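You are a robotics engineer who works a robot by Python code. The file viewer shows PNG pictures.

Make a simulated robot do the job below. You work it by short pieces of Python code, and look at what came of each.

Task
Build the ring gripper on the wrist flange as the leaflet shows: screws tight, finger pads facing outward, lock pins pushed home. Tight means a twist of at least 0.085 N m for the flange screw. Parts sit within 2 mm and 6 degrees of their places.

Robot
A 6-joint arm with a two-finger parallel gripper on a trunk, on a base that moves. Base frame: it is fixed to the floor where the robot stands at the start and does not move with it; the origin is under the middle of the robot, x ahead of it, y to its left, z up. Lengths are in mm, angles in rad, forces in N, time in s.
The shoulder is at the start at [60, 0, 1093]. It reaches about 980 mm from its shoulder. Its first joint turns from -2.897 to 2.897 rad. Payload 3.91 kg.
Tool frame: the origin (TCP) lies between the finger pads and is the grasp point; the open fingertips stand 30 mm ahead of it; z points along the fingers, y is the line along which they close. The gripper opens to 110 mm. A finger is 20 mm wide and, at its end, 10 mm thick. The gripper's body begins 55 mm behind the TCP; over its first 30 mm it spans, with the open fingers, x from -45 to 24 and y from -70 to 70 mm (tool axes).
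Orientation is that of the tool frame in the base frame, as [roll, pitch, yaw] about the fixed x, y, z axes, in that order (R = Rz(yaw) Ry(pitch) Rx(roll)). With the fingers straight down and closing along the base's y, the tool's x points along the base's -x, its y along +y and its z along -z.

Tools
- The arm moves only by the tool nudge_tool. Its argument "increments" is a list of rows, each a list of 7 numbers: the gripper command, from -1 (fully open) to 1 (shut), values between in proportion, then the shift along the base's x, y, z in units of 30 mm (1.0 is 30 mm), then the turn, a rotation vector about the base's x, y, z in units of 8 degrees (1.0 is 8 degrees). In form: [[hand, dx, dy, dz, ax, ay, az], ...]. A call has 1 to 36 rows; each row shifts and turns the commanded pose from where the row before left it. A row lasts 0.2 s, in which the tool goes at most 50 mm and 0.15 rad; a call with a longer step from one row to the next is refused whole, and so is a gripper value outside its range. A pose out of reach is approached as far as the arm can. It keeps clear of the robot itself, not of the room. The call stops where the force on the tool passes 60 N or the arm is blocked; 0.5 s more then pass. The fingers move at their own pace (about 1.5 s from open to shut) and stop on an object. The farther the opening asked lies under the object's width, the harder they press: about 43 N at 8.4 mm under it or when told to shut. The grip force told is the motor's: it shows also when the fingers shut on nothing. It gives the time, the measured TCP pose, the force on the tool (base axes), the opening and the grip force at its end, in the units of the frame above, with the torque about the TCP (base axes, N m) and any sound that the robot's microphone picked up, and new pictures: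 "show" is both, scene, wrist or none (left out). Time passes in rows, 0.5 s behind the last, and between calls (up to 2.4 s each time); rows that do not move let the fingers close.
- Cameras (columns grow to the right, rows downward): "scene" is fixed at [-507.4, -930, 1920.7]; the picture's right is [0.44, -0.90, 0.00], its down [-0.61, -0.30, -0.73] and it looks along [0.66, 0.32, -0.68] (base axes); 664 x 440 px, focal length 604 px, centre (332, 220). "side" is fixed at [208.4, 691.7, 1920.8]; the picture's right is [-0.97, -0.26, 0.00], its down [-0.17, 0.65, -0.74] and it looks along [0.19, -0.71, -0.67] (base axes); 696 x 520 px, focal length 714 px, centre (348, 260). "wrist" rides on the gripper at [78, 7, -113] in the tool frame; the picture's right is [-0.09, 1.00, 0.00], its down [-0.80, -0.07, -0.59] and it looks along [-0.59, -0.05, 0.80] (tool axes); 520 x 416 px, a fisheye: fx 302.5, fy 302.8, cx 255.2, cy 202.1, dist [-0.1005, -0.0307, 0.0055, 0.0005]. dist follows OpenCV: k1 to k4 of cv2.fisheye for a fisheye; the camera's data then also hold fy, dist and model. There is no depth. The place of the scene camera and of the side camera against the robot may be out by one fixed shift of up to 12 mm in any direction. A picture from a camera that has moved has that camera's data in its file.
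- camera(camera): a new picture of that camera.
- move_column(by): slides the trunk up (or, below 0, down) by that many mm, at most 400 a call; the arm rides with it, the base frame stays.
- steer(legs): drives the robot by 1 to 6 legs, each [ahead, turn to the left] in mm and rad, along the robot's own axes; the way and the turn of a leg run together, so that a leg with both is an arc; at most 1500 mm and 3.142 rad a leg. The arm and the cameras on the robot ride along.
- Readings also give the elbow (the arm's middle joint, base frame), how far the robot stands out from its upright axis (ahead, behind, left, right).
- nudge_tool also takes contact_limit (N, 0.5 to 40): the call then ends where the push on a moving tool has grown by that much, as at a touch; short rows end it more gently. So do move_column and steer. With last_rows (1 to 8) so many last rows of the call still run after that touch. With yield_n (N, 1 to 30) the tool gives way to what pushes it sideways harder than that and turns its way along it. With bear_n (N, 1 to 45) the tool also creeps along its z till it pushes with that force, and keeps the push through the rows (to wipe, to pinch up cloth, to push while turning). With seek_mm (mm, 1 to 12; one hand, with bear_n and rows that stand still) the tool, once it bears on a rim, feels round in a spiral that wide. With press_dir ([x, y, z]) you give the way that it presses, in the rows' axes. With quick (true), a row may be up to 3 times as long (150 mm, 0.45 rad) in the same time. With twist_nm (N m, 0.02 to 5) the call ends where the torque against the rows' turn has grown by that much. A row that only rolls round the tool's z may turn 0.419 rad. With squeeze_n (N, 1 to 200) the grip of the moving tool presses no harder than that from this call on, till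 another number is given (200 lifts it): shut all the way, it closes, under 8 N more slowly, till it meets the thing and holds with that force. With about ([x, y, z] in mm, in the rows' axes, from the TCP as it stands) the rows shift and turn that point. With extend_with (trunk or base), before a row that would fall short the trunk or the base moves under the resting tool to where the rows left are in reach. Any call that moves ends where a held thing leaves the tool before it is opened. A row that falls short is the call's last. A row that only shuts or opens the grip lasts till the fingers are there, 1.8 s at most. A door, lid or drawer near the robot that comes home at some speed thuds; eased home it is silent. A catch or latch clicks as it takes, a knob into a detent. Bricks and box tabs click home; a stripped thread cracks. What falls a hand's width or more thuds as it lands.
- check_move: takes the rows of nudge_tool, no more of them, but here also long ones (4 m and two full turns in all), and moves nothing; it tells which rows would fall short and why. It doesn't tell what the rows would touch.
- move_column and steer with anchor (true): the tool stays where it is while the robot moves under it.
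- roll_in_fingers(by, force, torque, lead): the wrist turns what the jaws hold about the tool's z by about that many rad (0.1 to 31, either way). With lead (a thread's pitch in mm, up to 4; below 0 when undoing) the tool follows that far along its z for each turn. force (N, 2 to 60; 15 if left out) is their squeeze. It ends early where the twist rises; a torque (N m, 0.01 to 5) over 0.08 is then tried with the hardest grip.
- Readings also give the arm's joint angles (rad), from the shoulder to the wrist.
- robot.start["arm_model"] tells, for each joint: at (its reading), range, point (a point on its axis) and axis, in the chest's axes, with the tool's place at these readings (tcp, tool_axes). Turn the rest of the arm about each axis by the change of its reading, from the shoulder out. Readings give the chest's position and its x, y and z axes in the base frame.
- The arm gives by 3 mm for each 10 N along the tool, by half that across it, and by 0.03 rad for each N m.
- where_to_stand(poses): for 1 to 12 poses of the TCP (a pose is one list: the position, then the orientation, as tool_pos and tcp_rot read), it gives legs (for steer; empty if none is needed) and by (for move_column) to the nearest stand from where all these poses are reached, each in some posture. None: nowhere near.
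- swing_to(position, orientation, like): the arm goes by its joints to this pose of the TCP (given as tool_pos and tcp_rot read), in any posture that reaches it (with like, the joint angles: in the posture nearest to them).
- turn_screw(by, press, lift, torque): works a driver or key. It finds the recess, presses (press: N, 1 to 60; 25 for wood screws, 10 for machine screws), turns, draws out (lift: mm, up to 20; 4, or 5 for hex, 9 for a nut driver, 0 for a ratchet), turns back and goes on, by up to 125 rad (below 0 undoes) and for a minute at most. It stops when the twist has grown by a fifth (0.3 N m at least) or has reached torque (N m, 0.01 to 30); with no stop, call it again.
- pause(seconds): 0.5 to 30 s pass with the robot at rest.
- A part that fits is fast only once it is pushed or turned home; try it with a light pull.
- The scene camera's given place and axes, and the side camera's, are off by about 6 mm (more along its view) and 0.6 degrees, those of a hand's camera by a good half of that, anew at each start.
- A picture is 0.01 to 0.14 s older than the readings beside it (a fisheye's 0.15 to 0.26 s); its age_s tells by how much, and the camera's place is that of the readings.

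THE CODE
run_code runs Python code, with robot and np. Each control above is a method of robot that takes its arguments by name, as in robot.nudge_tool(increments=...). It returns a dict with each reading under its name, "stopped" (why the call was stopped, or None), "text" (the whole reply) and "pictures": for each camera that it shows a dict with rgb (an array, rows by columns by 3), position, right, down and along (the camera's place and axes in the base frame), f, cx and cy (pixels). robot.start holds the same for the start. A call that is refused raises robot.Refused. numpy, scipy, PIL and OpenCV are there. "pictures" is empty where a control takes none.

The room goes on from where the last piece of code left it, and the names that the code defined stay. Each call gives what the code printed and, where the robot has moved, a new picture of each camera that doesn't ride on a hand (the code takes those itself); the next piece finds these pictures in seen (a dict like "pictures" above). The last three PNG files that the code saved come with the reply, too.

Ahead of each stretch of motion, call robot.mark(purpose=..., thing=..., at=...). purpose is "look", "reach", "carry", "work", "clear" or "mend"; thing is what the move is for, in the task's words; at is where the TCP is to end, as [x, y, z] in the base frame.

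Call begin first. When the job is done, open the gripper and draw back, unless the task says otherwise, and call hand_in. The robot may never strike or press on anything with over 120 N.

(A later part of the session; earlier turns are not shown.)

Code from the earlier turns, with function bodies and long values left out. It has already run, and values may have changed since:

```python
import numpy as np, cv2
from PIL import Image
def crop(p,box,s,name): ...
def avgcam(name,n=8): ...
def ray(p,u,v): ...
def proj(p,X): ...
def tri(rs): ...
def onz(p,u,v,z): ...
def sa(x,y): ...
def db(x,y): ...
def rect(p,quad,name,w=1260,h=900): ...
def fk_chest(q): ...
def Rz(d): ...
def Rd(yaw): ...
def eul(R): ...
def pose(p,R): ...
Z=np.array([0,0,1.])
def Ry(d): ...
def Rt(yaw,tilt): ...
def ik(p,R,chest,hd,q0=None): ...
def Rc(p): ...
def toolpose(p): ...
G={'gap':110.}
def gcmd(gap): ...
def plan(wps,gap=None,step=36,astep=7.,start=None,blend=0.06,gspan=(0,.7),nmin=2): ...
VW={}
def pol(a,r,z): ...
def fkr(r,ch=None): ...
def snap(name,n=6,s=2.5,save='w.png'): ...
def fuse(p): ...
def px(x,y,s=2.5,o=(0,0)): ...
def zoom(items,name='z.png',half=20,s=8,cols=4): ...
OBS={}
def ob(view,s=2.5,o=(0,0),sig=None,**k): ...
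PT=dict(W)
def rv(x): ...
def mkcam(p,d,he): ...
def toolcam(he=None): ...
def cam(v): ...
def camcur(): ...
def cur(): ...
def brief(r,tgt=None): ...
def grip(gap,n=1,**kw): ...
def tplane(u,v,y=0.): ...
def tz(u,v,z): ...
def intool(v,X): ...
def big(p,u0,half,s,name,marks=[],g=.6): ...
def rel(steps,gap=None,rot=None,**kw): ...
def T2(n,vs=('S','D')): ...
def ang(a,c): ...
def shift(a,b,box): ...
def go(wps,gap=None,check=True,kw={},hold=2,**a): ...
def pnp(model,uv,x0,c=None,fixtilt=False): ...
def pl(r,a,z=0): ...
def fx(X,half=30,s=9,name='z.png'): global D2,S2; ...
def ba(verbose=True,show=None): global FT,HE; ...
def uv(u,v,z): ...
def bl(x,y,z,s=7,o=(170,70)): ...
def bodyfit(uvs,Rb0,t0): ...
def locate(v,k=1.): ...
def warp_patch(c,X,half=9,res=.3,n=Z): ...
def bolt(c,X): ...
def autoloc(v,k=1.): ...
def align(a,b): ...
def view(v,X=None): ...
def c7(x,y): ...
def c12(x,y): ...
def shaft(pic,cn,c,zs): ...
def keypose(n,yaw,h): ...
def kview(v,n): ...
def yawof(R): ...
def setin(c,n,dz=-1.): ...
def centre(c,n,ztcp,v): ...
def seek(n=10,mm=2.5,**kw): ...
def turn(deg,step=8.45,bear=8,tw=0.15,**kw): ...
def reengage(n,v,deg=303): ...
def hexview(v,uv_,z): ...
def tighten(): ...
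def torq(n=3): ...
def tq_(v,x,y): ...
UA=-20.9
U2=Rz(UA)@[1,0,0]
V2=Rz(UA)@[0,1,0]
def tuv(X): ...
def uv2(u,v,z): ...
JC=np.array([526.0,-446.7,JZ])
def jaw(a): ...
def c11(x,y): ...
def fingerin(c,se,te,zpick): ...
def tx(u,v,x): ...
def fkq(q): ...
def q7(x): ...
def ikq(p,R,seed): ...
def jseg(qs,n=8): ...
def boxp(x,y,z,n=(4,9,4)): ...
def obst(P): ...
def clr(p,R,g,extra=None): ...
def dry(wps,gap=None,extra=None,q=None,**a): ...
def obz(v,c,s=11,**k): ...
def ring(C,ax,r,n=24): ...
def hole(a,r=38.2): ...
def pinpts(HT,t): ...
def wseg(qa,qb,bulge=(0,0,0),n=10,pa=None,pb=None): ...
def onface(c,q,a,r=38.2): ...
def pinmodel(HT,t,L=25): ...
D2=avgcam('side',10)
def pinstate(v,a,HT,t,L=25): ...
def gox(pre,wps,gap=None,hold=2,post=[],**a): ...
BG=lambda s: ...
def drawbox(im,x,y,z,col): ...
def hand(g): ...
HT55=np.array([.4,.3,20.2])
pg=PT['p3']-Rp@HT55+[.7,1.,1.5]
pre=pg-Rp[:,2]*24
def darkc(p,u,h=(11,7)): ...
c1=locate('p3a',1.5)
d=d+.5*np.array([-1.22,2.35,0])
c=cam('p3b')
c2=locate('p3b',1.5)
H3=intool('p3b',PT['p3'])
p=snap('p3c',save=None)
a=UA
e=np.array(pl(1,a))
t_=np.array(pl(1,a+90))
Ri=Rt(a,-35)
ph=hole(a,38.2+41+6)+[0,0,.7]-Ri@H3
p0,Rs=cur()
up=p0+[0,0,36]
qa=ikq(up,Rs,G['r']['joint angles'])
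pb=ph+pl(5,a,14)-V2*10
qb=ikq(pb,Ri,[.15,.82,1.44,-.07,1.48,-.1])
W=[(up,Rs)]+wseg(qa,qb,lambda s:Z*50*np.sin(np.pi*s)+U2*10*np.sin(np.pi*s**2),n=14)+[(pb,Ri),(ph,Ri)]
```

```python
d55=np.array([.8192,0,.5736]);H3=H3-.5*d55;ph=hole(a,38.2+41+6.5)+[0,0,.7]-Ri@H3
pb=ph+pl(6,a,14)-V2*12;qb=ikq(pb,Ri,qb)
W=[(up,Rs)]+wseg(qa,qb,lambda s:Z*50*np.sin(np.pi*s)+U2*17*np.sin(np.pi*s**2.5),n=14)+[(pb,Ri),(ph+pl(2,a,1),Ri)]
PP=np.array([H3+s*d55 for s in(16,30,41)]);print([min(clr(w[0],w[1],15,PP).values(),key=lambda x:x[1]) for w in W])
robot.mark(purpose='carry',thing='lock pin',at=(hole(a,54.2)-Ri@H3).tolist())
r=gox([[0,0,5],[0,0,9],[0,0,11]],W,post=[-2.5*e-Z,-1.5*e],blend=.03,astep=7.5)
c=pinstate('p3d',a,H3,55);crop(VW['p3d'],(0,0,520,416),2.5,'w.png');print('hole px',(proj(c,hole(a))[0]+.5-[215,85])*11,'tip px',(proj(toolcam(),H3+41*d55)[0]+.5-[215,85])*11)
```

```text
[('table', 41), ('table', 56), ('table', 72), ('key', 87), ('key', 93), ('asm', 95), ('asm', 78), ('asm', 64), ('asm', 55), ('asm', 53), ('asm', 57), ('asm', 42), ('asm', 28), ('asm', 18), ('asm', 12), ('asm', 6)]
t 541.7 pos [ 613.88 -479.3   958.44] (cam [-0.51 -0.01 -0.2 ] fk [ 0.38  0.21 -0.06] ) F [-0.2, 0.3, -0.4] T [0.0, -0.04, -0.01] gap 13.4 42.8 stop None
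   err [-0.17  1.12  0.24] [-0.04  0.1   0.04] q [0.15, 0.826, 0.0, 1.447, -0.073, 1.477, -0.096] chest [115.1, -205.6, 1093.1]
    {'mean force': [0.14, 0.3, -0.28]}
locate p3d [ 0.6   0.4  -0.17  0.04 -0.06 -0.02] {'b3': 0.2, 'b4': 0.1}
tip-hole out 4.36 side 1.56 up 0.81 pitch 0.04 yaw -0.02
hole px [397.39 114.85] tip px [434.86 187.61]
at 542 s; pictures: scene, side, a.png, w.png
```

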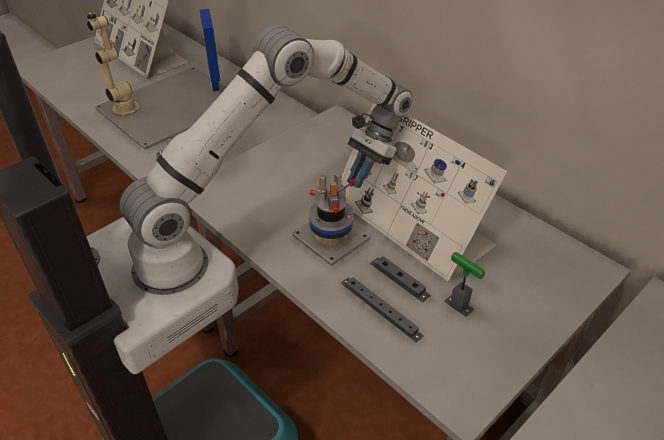

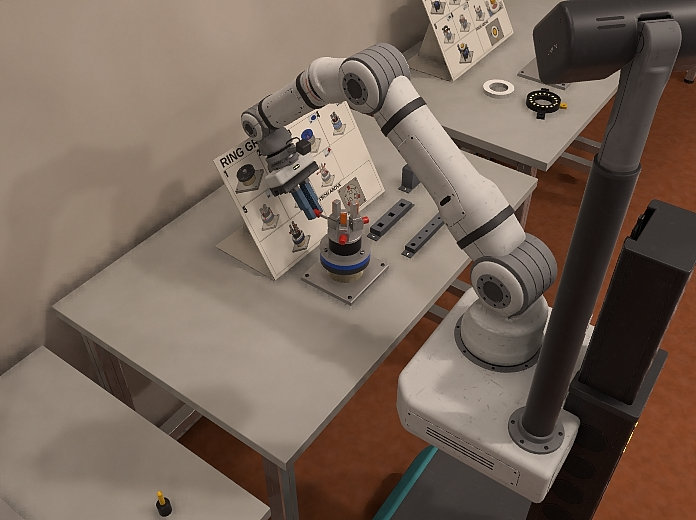

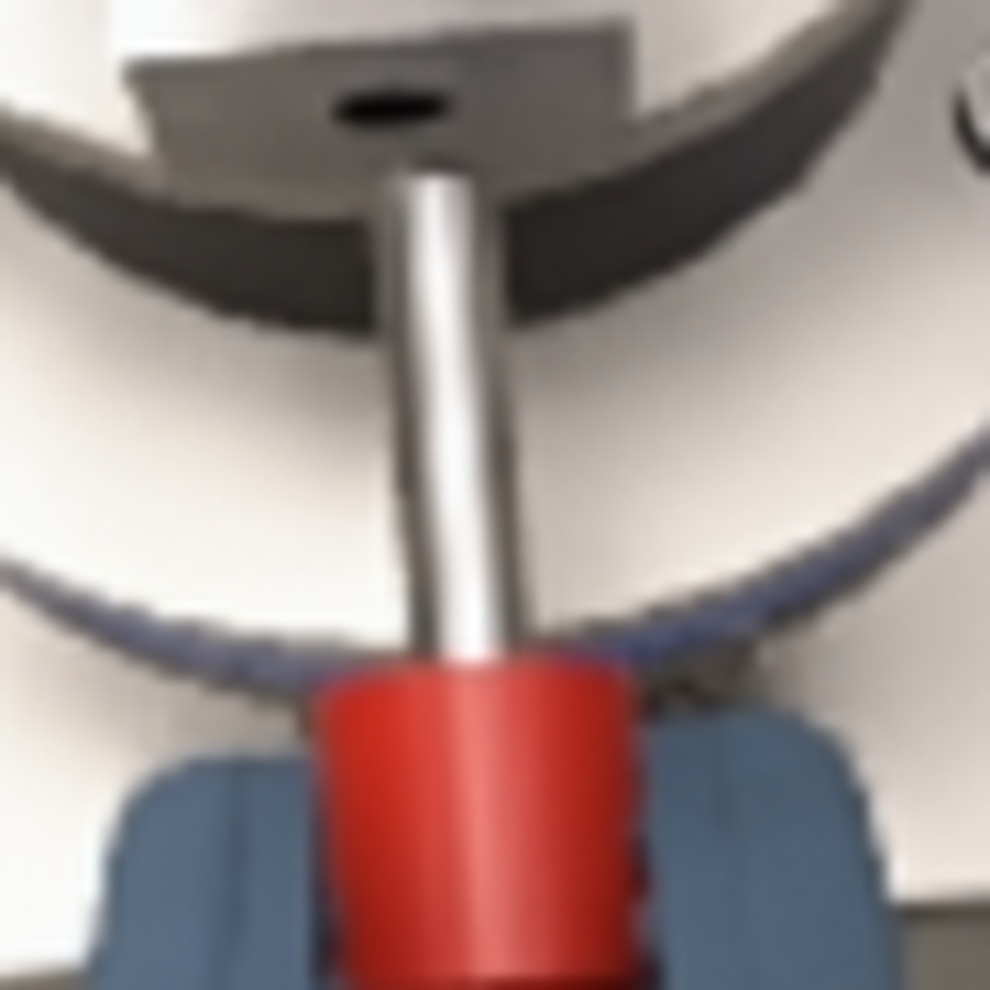

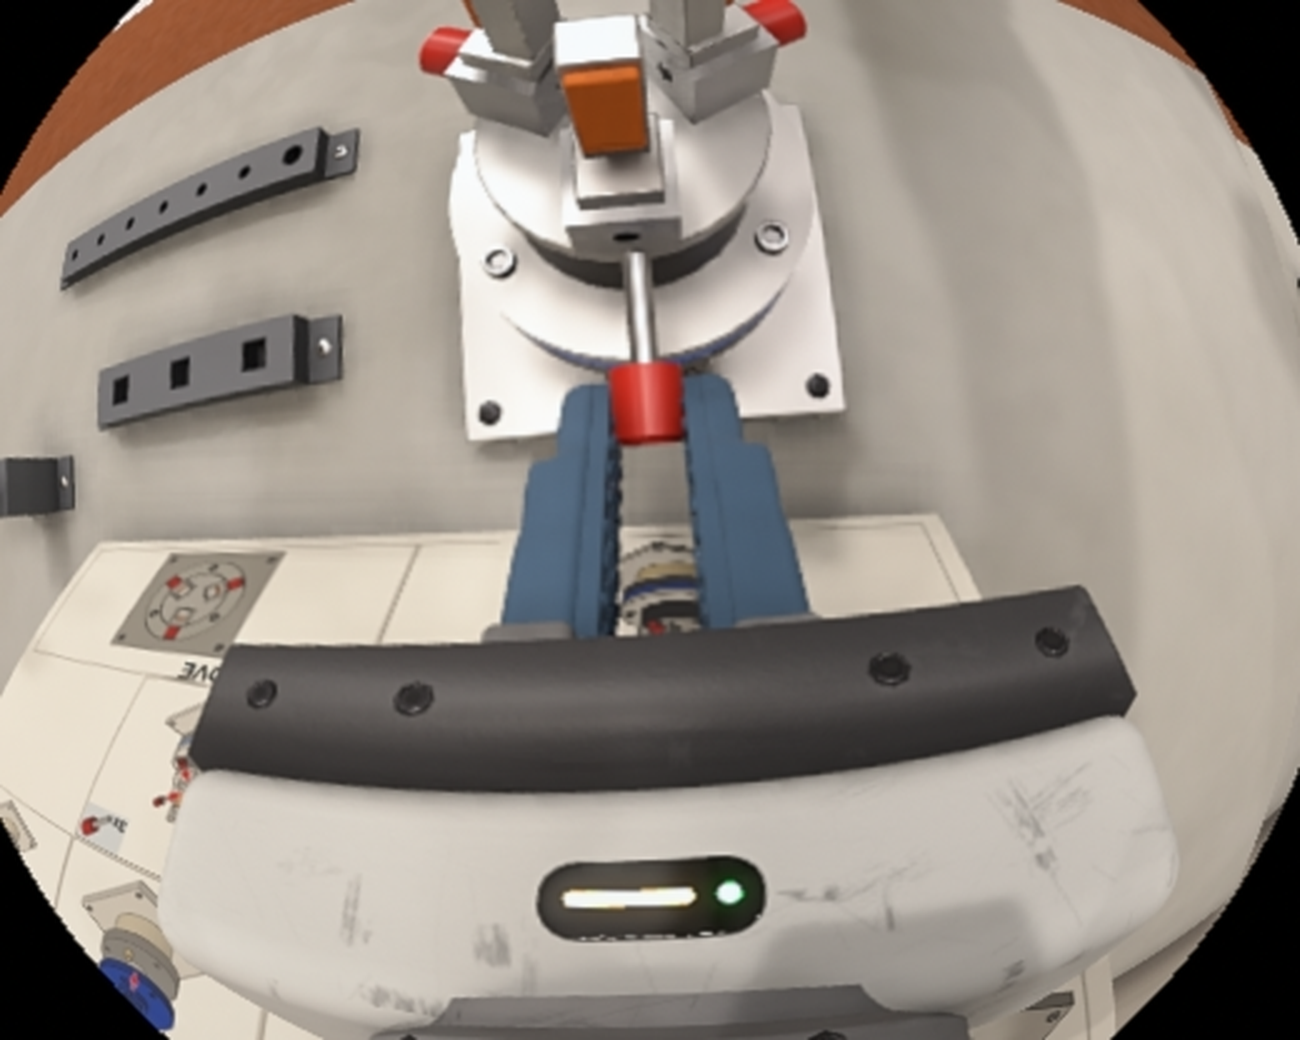

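```python
robot.mark(purpose='work',thing='lock pin',at=(hole(a,54.2)-Ri@H3).tolist())
r=rel([-1*e-1.3*t_,-1.2*e,-1.2*e,-1.2*e]+[-1.5*e]*3+[-3*e]*8,contact_limit=7)
c=pinstate('p3e',a,H3,55)
```

```text
t 545.5 pos [ 586.47 -469.98  958.73] (cam [-0.9   0.49  0.01] fk [-0.03 -0.16  0.52] ) F [2.5, 1.2, 0.4] T [0.06, 0.02, -0.04] gap 13.4 42.6 stop stopped in row 15: the force on the tool changed by as much as was asked; the commanded pose now lies on the row's line, as far along as the tool got
    {'stopped in row 15': "the force on the tool changed by as much as was asked; the commanded pose now lies on the row's line, as far along as the tool got"}
locate p3e [-0.   -0.   -0.14 -0.   -0.   -0.01] {'b3': 0.1, 'b4': 0.1}
tip-hole out -24.95 side -0.01 up 0.97 pitch -0.14 yaw 0.1
at 545 s; pictures: scene, side, a.png
```

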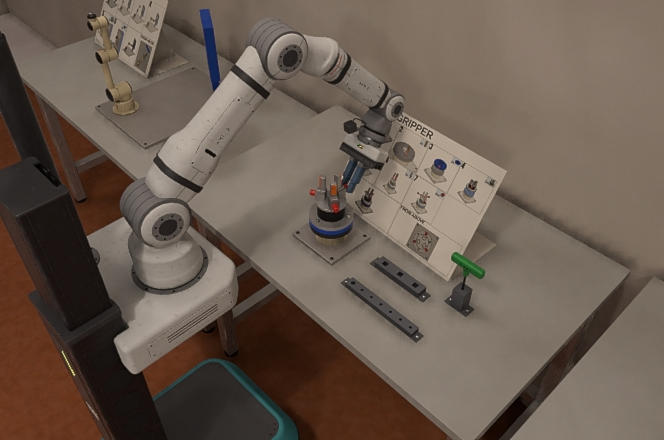

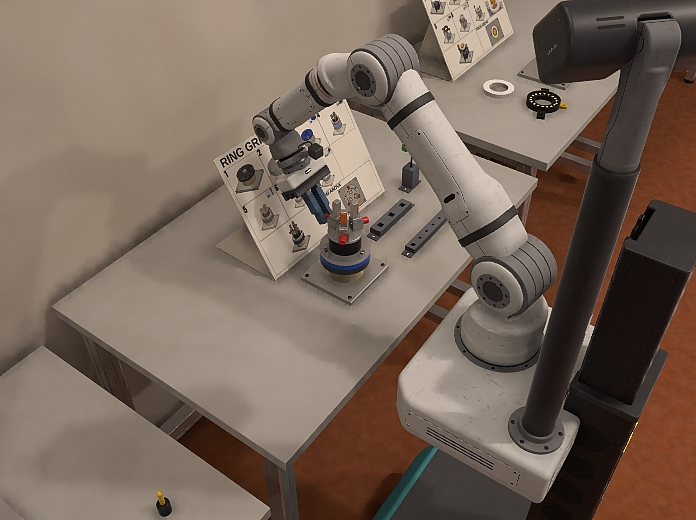

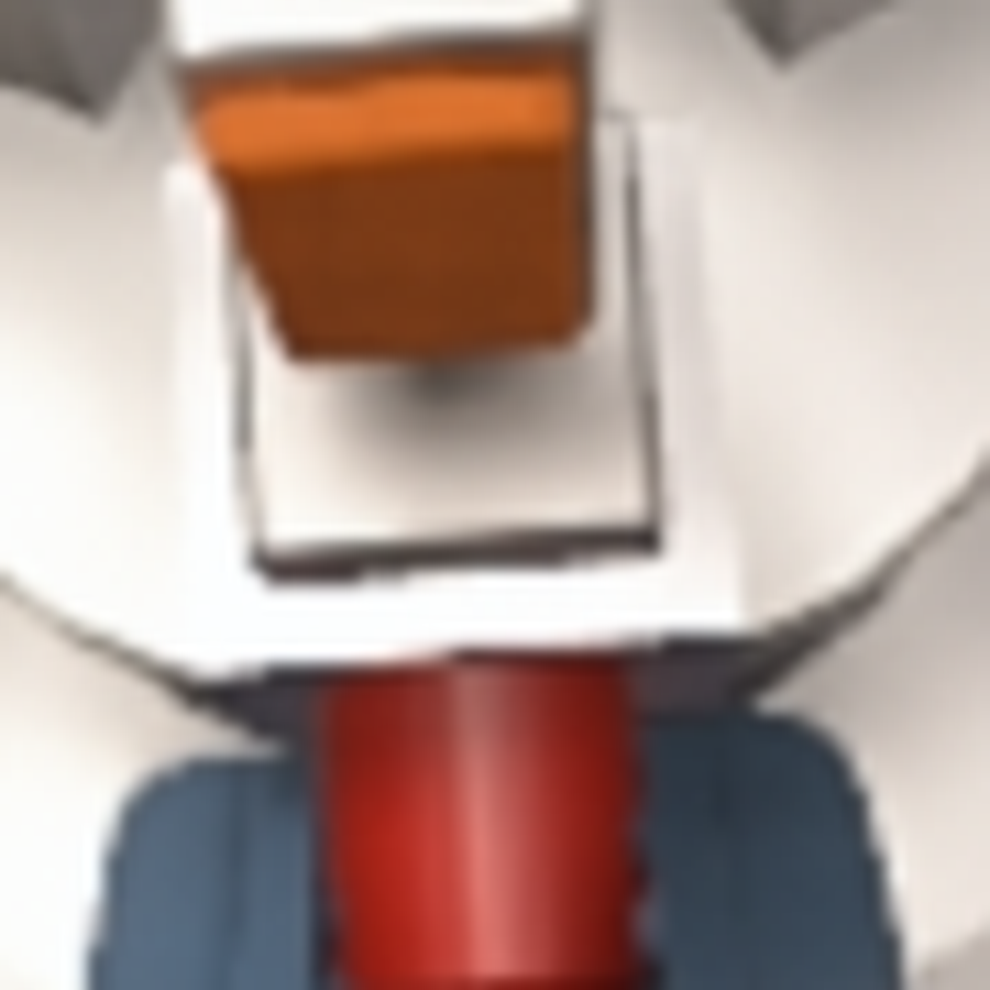

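```python
r=rel([-3.5*e+.4*t_,-3.5*e,[0,0,0],3.5*e,3.6*e,[0,0,0]])
p0,Rs=cur();end=p0+32*e+[0,0,150]
robot.mark(purpose='clear',thing='lock pin',at=end.tolist());r=grip(30)
c=pinstate('p3f',a,H3,55)
```

```text
t 546.7 pos [ 586.34 -469.22  958.85] (cam [-0.23  0.62 -0.2 ] fk [ 0.16 -0.45  0.65] ) F [-0.2, -2.0, -0.6] T [-0.02, -0.01, 0.08] gap 13.4 43.5 stop None
t 547.5 pos [ 586.05 -469.17  958.49] (cam [ 0.09  0.02 -0.64] fk [0.36 0.81 0.12] ) F [0.4, -0.4, -0.1] T [0.03, 0.01, -0.01] gap 30.7 0.1 stop None
    {'mean force': [-0.69, -0.26, -0.16]}
Traceback (most recent call last):
  File "code46", line 24, in autoloc
    return locate(v,k)
  File "code38", line 5, in locate
    s=least_squares(f,np.zeros(6),loss='soft_l1',f_scale=2.5);VP[v]=s.x;print('locate',v,s.x,dict(zip(ns,np.abs(s.fun[:-6].reshape(-1,2)*o[:,2:]).max(1).round(1).tolist())));return cam(v)
  File "code38", line 4, in f
    def f(d): return np.r_[((proj(mkcam(VW[v],d,HE),X)-o[:,:2])/o[:,2:]).ravel(),d[:3]/(.6*k),d[3:]/(.12*k)]
                             ~~~~^^^^^^^^^^^^^^^^^^^^^
  File "code3", line 12, in proj
    X=np.atleast_2d(np.array(X,float))-p['position']
      ~~~~~~~~~~~~~~~~~~~~~~~~~~~~~~~~^~~~~~~~~~~~~~
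ValueError: operands could not be broadcast together with shapes (1,0) (3,)
at 548 s; pictures: scene, side, a.png
```

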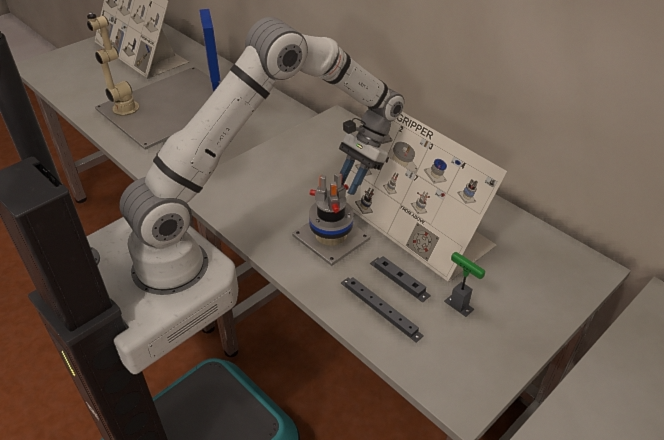

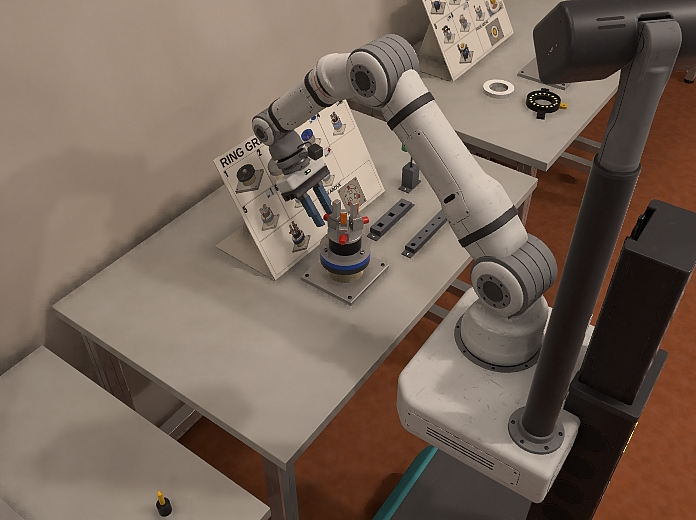

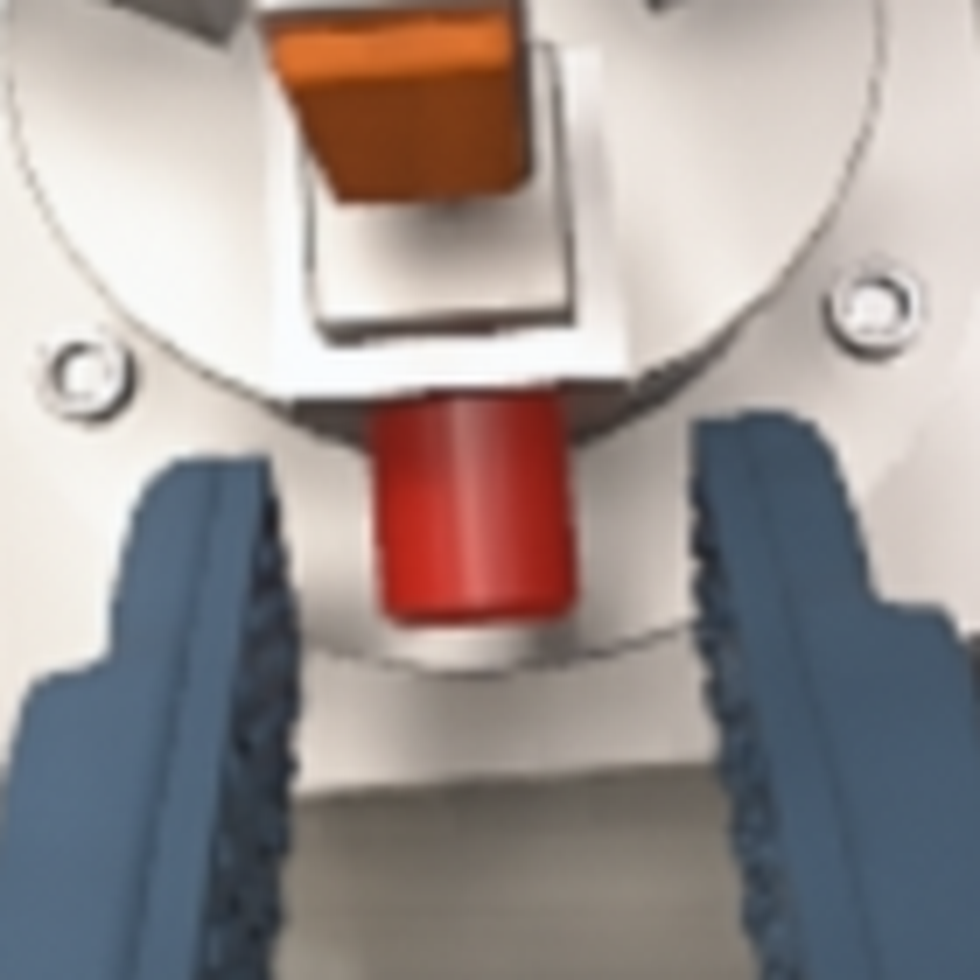

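```python
p0,Rs=cur();end=np.r_[JC[:2],1135]+8*e
robot.mark(purpose='clear',thing='ring gripper',at=end.tolist())
W=[(p0+12*e+[0,0,25],Rs),(p0+8*e+[0,0,90],Rs),(end,Rs)]
r=gox([3*e+[0,0,4]],W,gap=110,gspan=(.15,.9),hold=3)
p=snap('fin',n=10);c=cam('fin');u=proj(c,np.r_[JC[:2],945])[0];big(p,u,80,7,'a.png',[],g=1.2)
fx(np.r_[JC[:2],900],half=48,s=7)
```

```text
t 550.0 pos [ 532.87 -452.04 1135.57] (cam [-0.88  0.42 -0.65] fk [0.84 0.34 0.81] ) F [-0.4, 1.2, -0.5] T [0.0, -0.05, -0.01] gap 110.0 0.2 stop None
   err [-0.61 -2.49  0.57] [ 0.19 -0.31  0.08] q [0.176, 0.417, 0.0, 1.637, -0.087, 1.686, -0.138] chest [114.9, -205.4, 1093.1]
    {'mean force': [-0.19, 0.01, 0.44]}
at 550 s; pictures: scene, side, w.png, a.png, z.png
```

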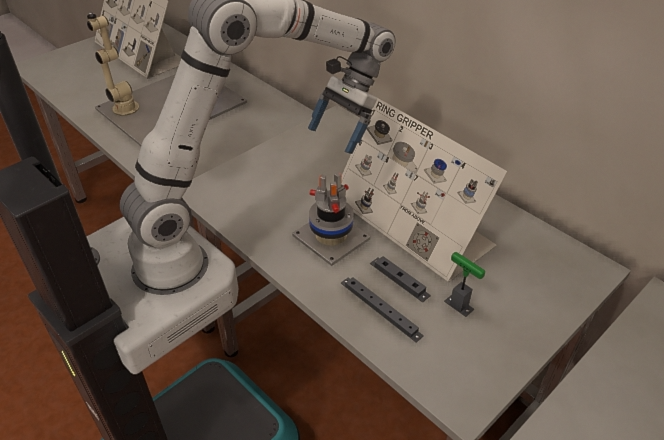

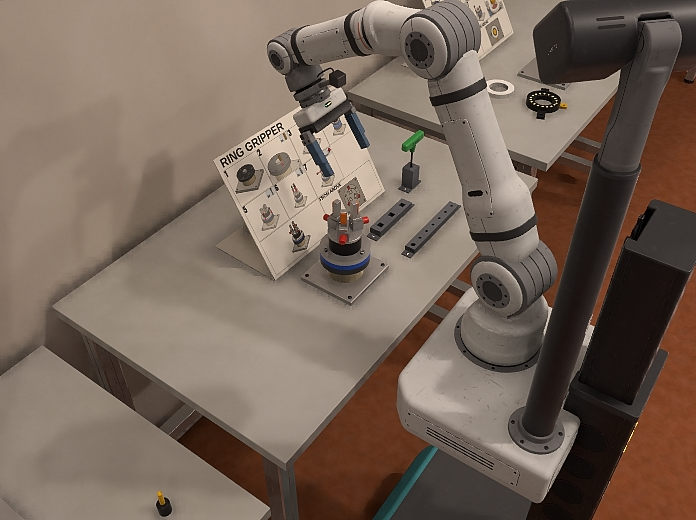

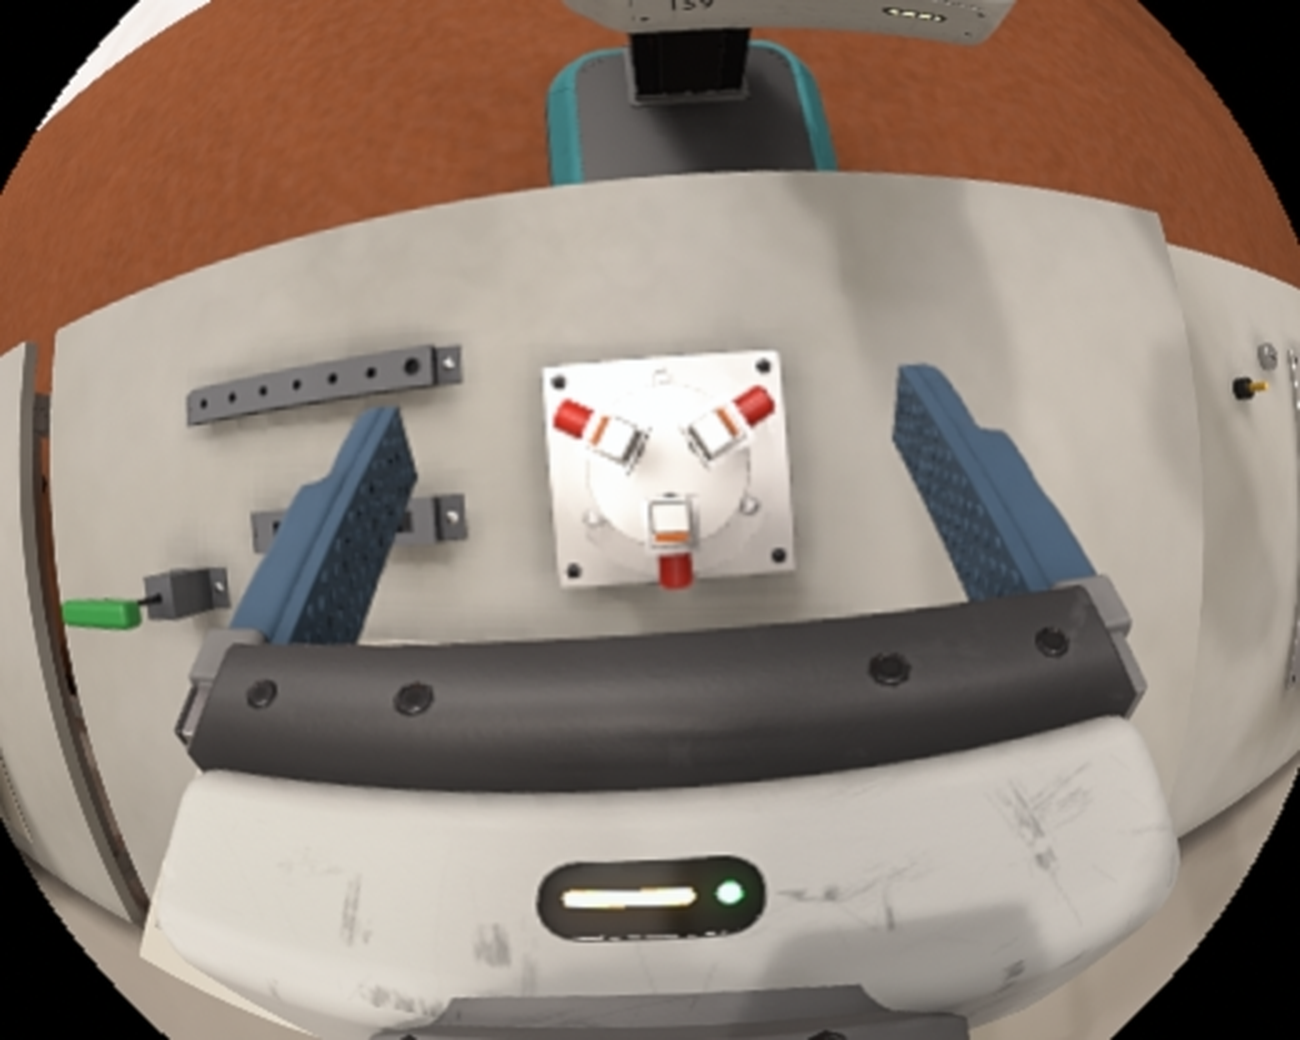

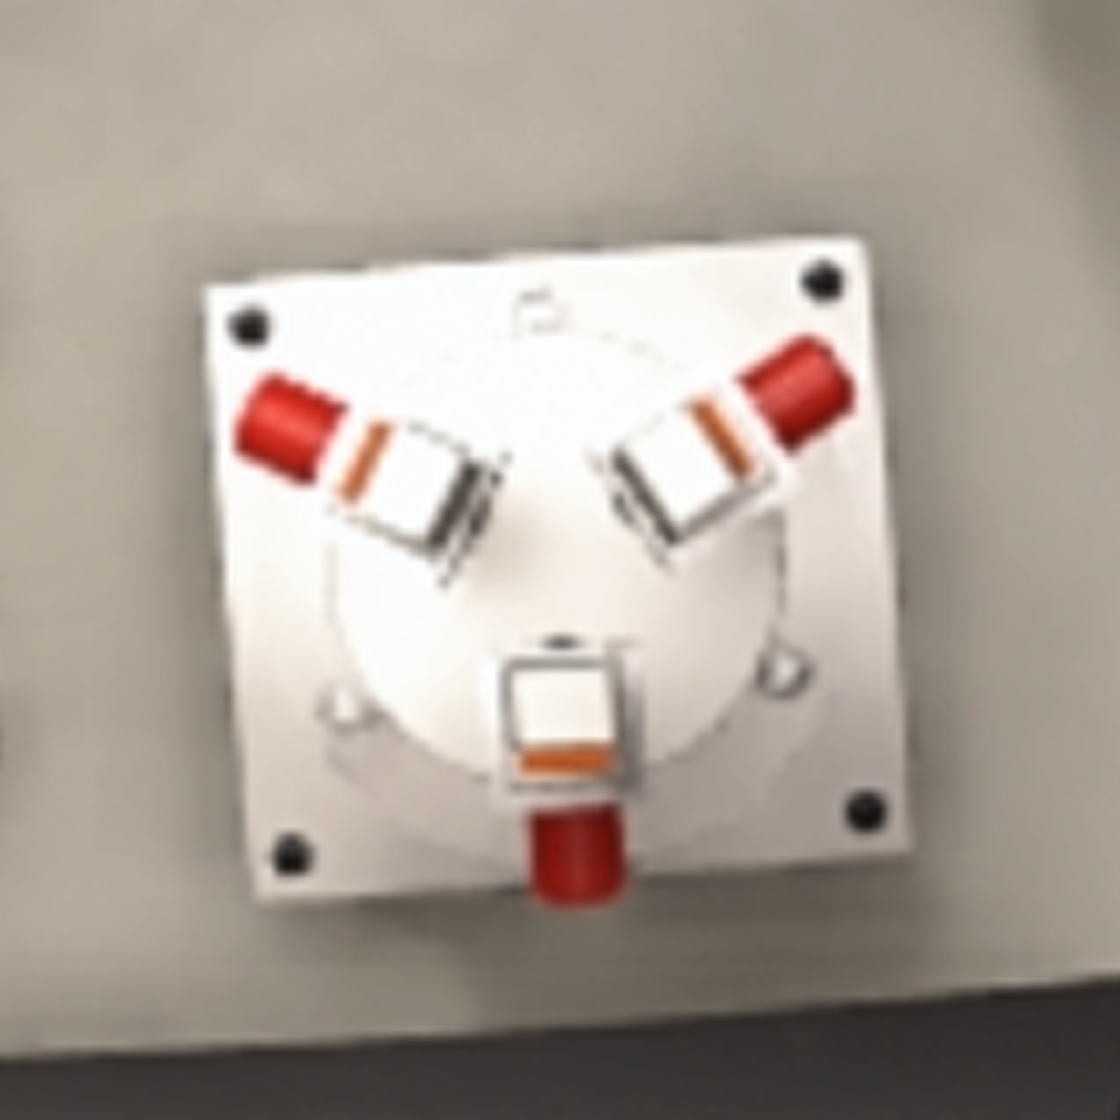

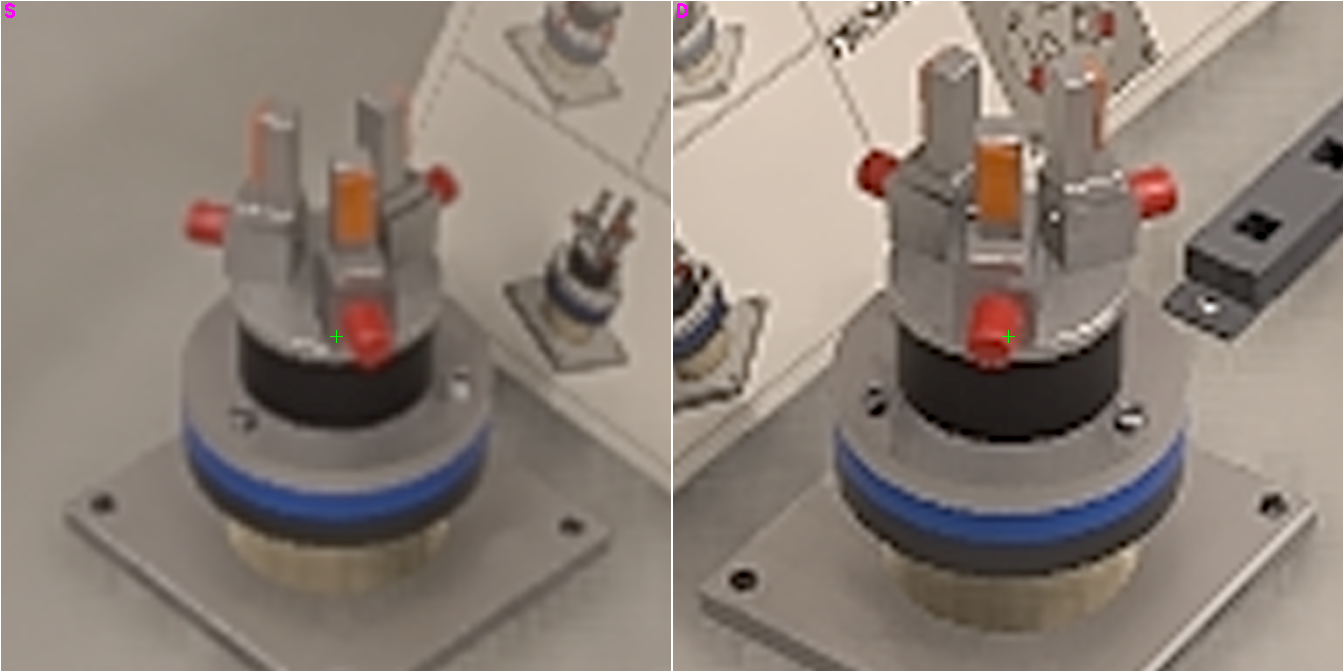

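```python
c=autoloc('fin');from scipy.ndimage import map_coordinates
rgb=VW['fin']['rgb'].astype(float);red=rgb[:,:,0]-.5*(rgb[:,:,1]+rgb[:,:,2])
for a in (UA,UA+120,UA-120):
    rr=np.arange(34,62,.1);prof=0
    for s in(-2,0,2):
        uvs=proj(c,[hole(a,r_)+pl(s,a+90,6.5) for r_ in rr]);prof=prof+map_coordinates(red,[uvs[:,1],uvs[:,0]],order=1)/3
    th_=.5*(np.median(prof[(rr>42)&(rr<51)])+prof[-15:].mean());k=np.where((prof>th_)&(rr>36))[0]
    ss=np.arange(-12,12,.1);uvs=proj(c,[hole(a,46)+pl(s,a+90) for s in ss]);q=map_coordinates(red,[uvs[:,1],uvs[:,0]],order=1);kk=np.where(q>th_)[0]
    print(round(a),'head from r=%.1f to %.1f'%(rr[k[0]],rr[k[-1]]),'side %.1f'%((ss[kk[0]]+ss[kk[-1]])/2))
s0=robot.start['pictures']['side']['rgb'];Image.fromarray(np.hstack([s0[60:330,190:480],D2['rgb'][60:330,190:480]])).resize((1450,675),Image.LANCZOS).save('z.png')
```

```text
locate fin [ 0.28  0.28  0.16  0.07 -0.06 -0.01] {'b1': 0.2, 'b2': 0.0, 'b3': 0.1, 'b4': 0.2}
-21 head from r=39.2 to 54.0 side -0.3
99 head from r=39.4 to 53.7 side 0.5
-141 head from r=39.9 to 54.0 side -0.7
at 550 s; pictures: z.png
```

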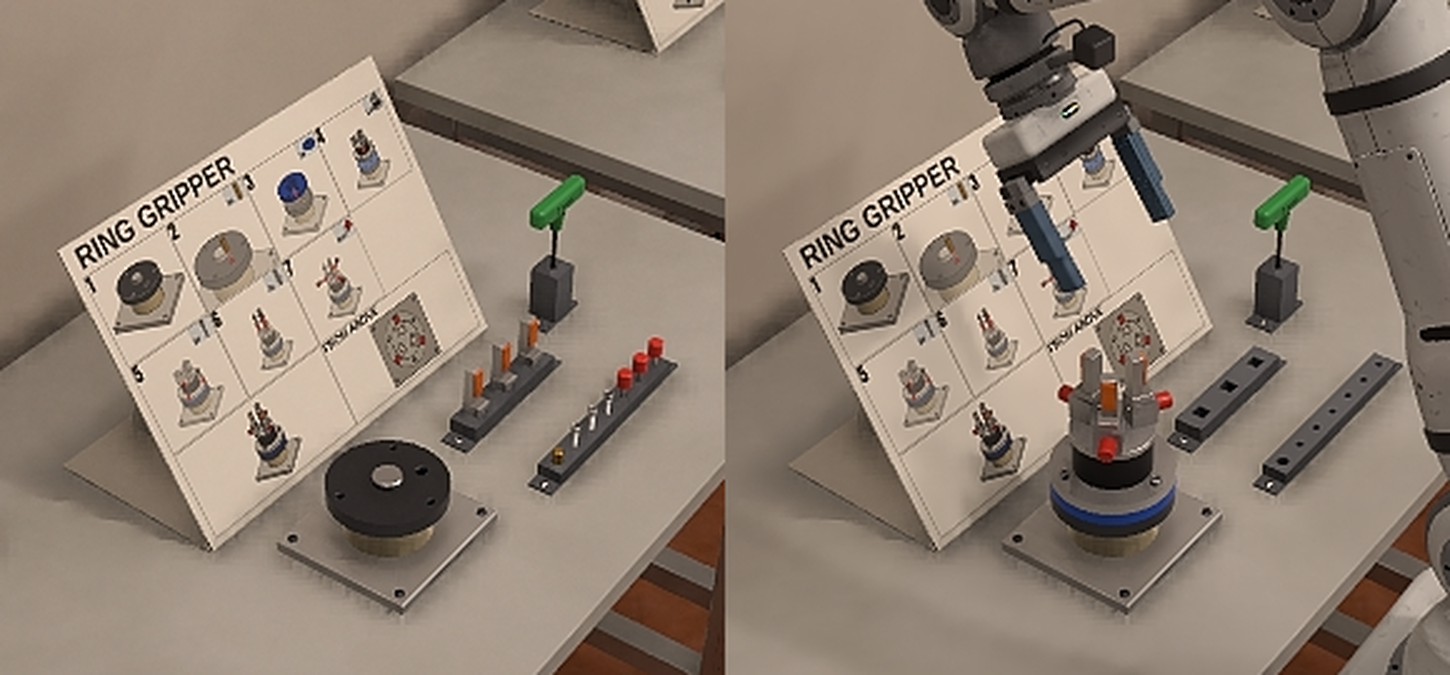

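Request:
hand_in()

```text
Handed in.
```

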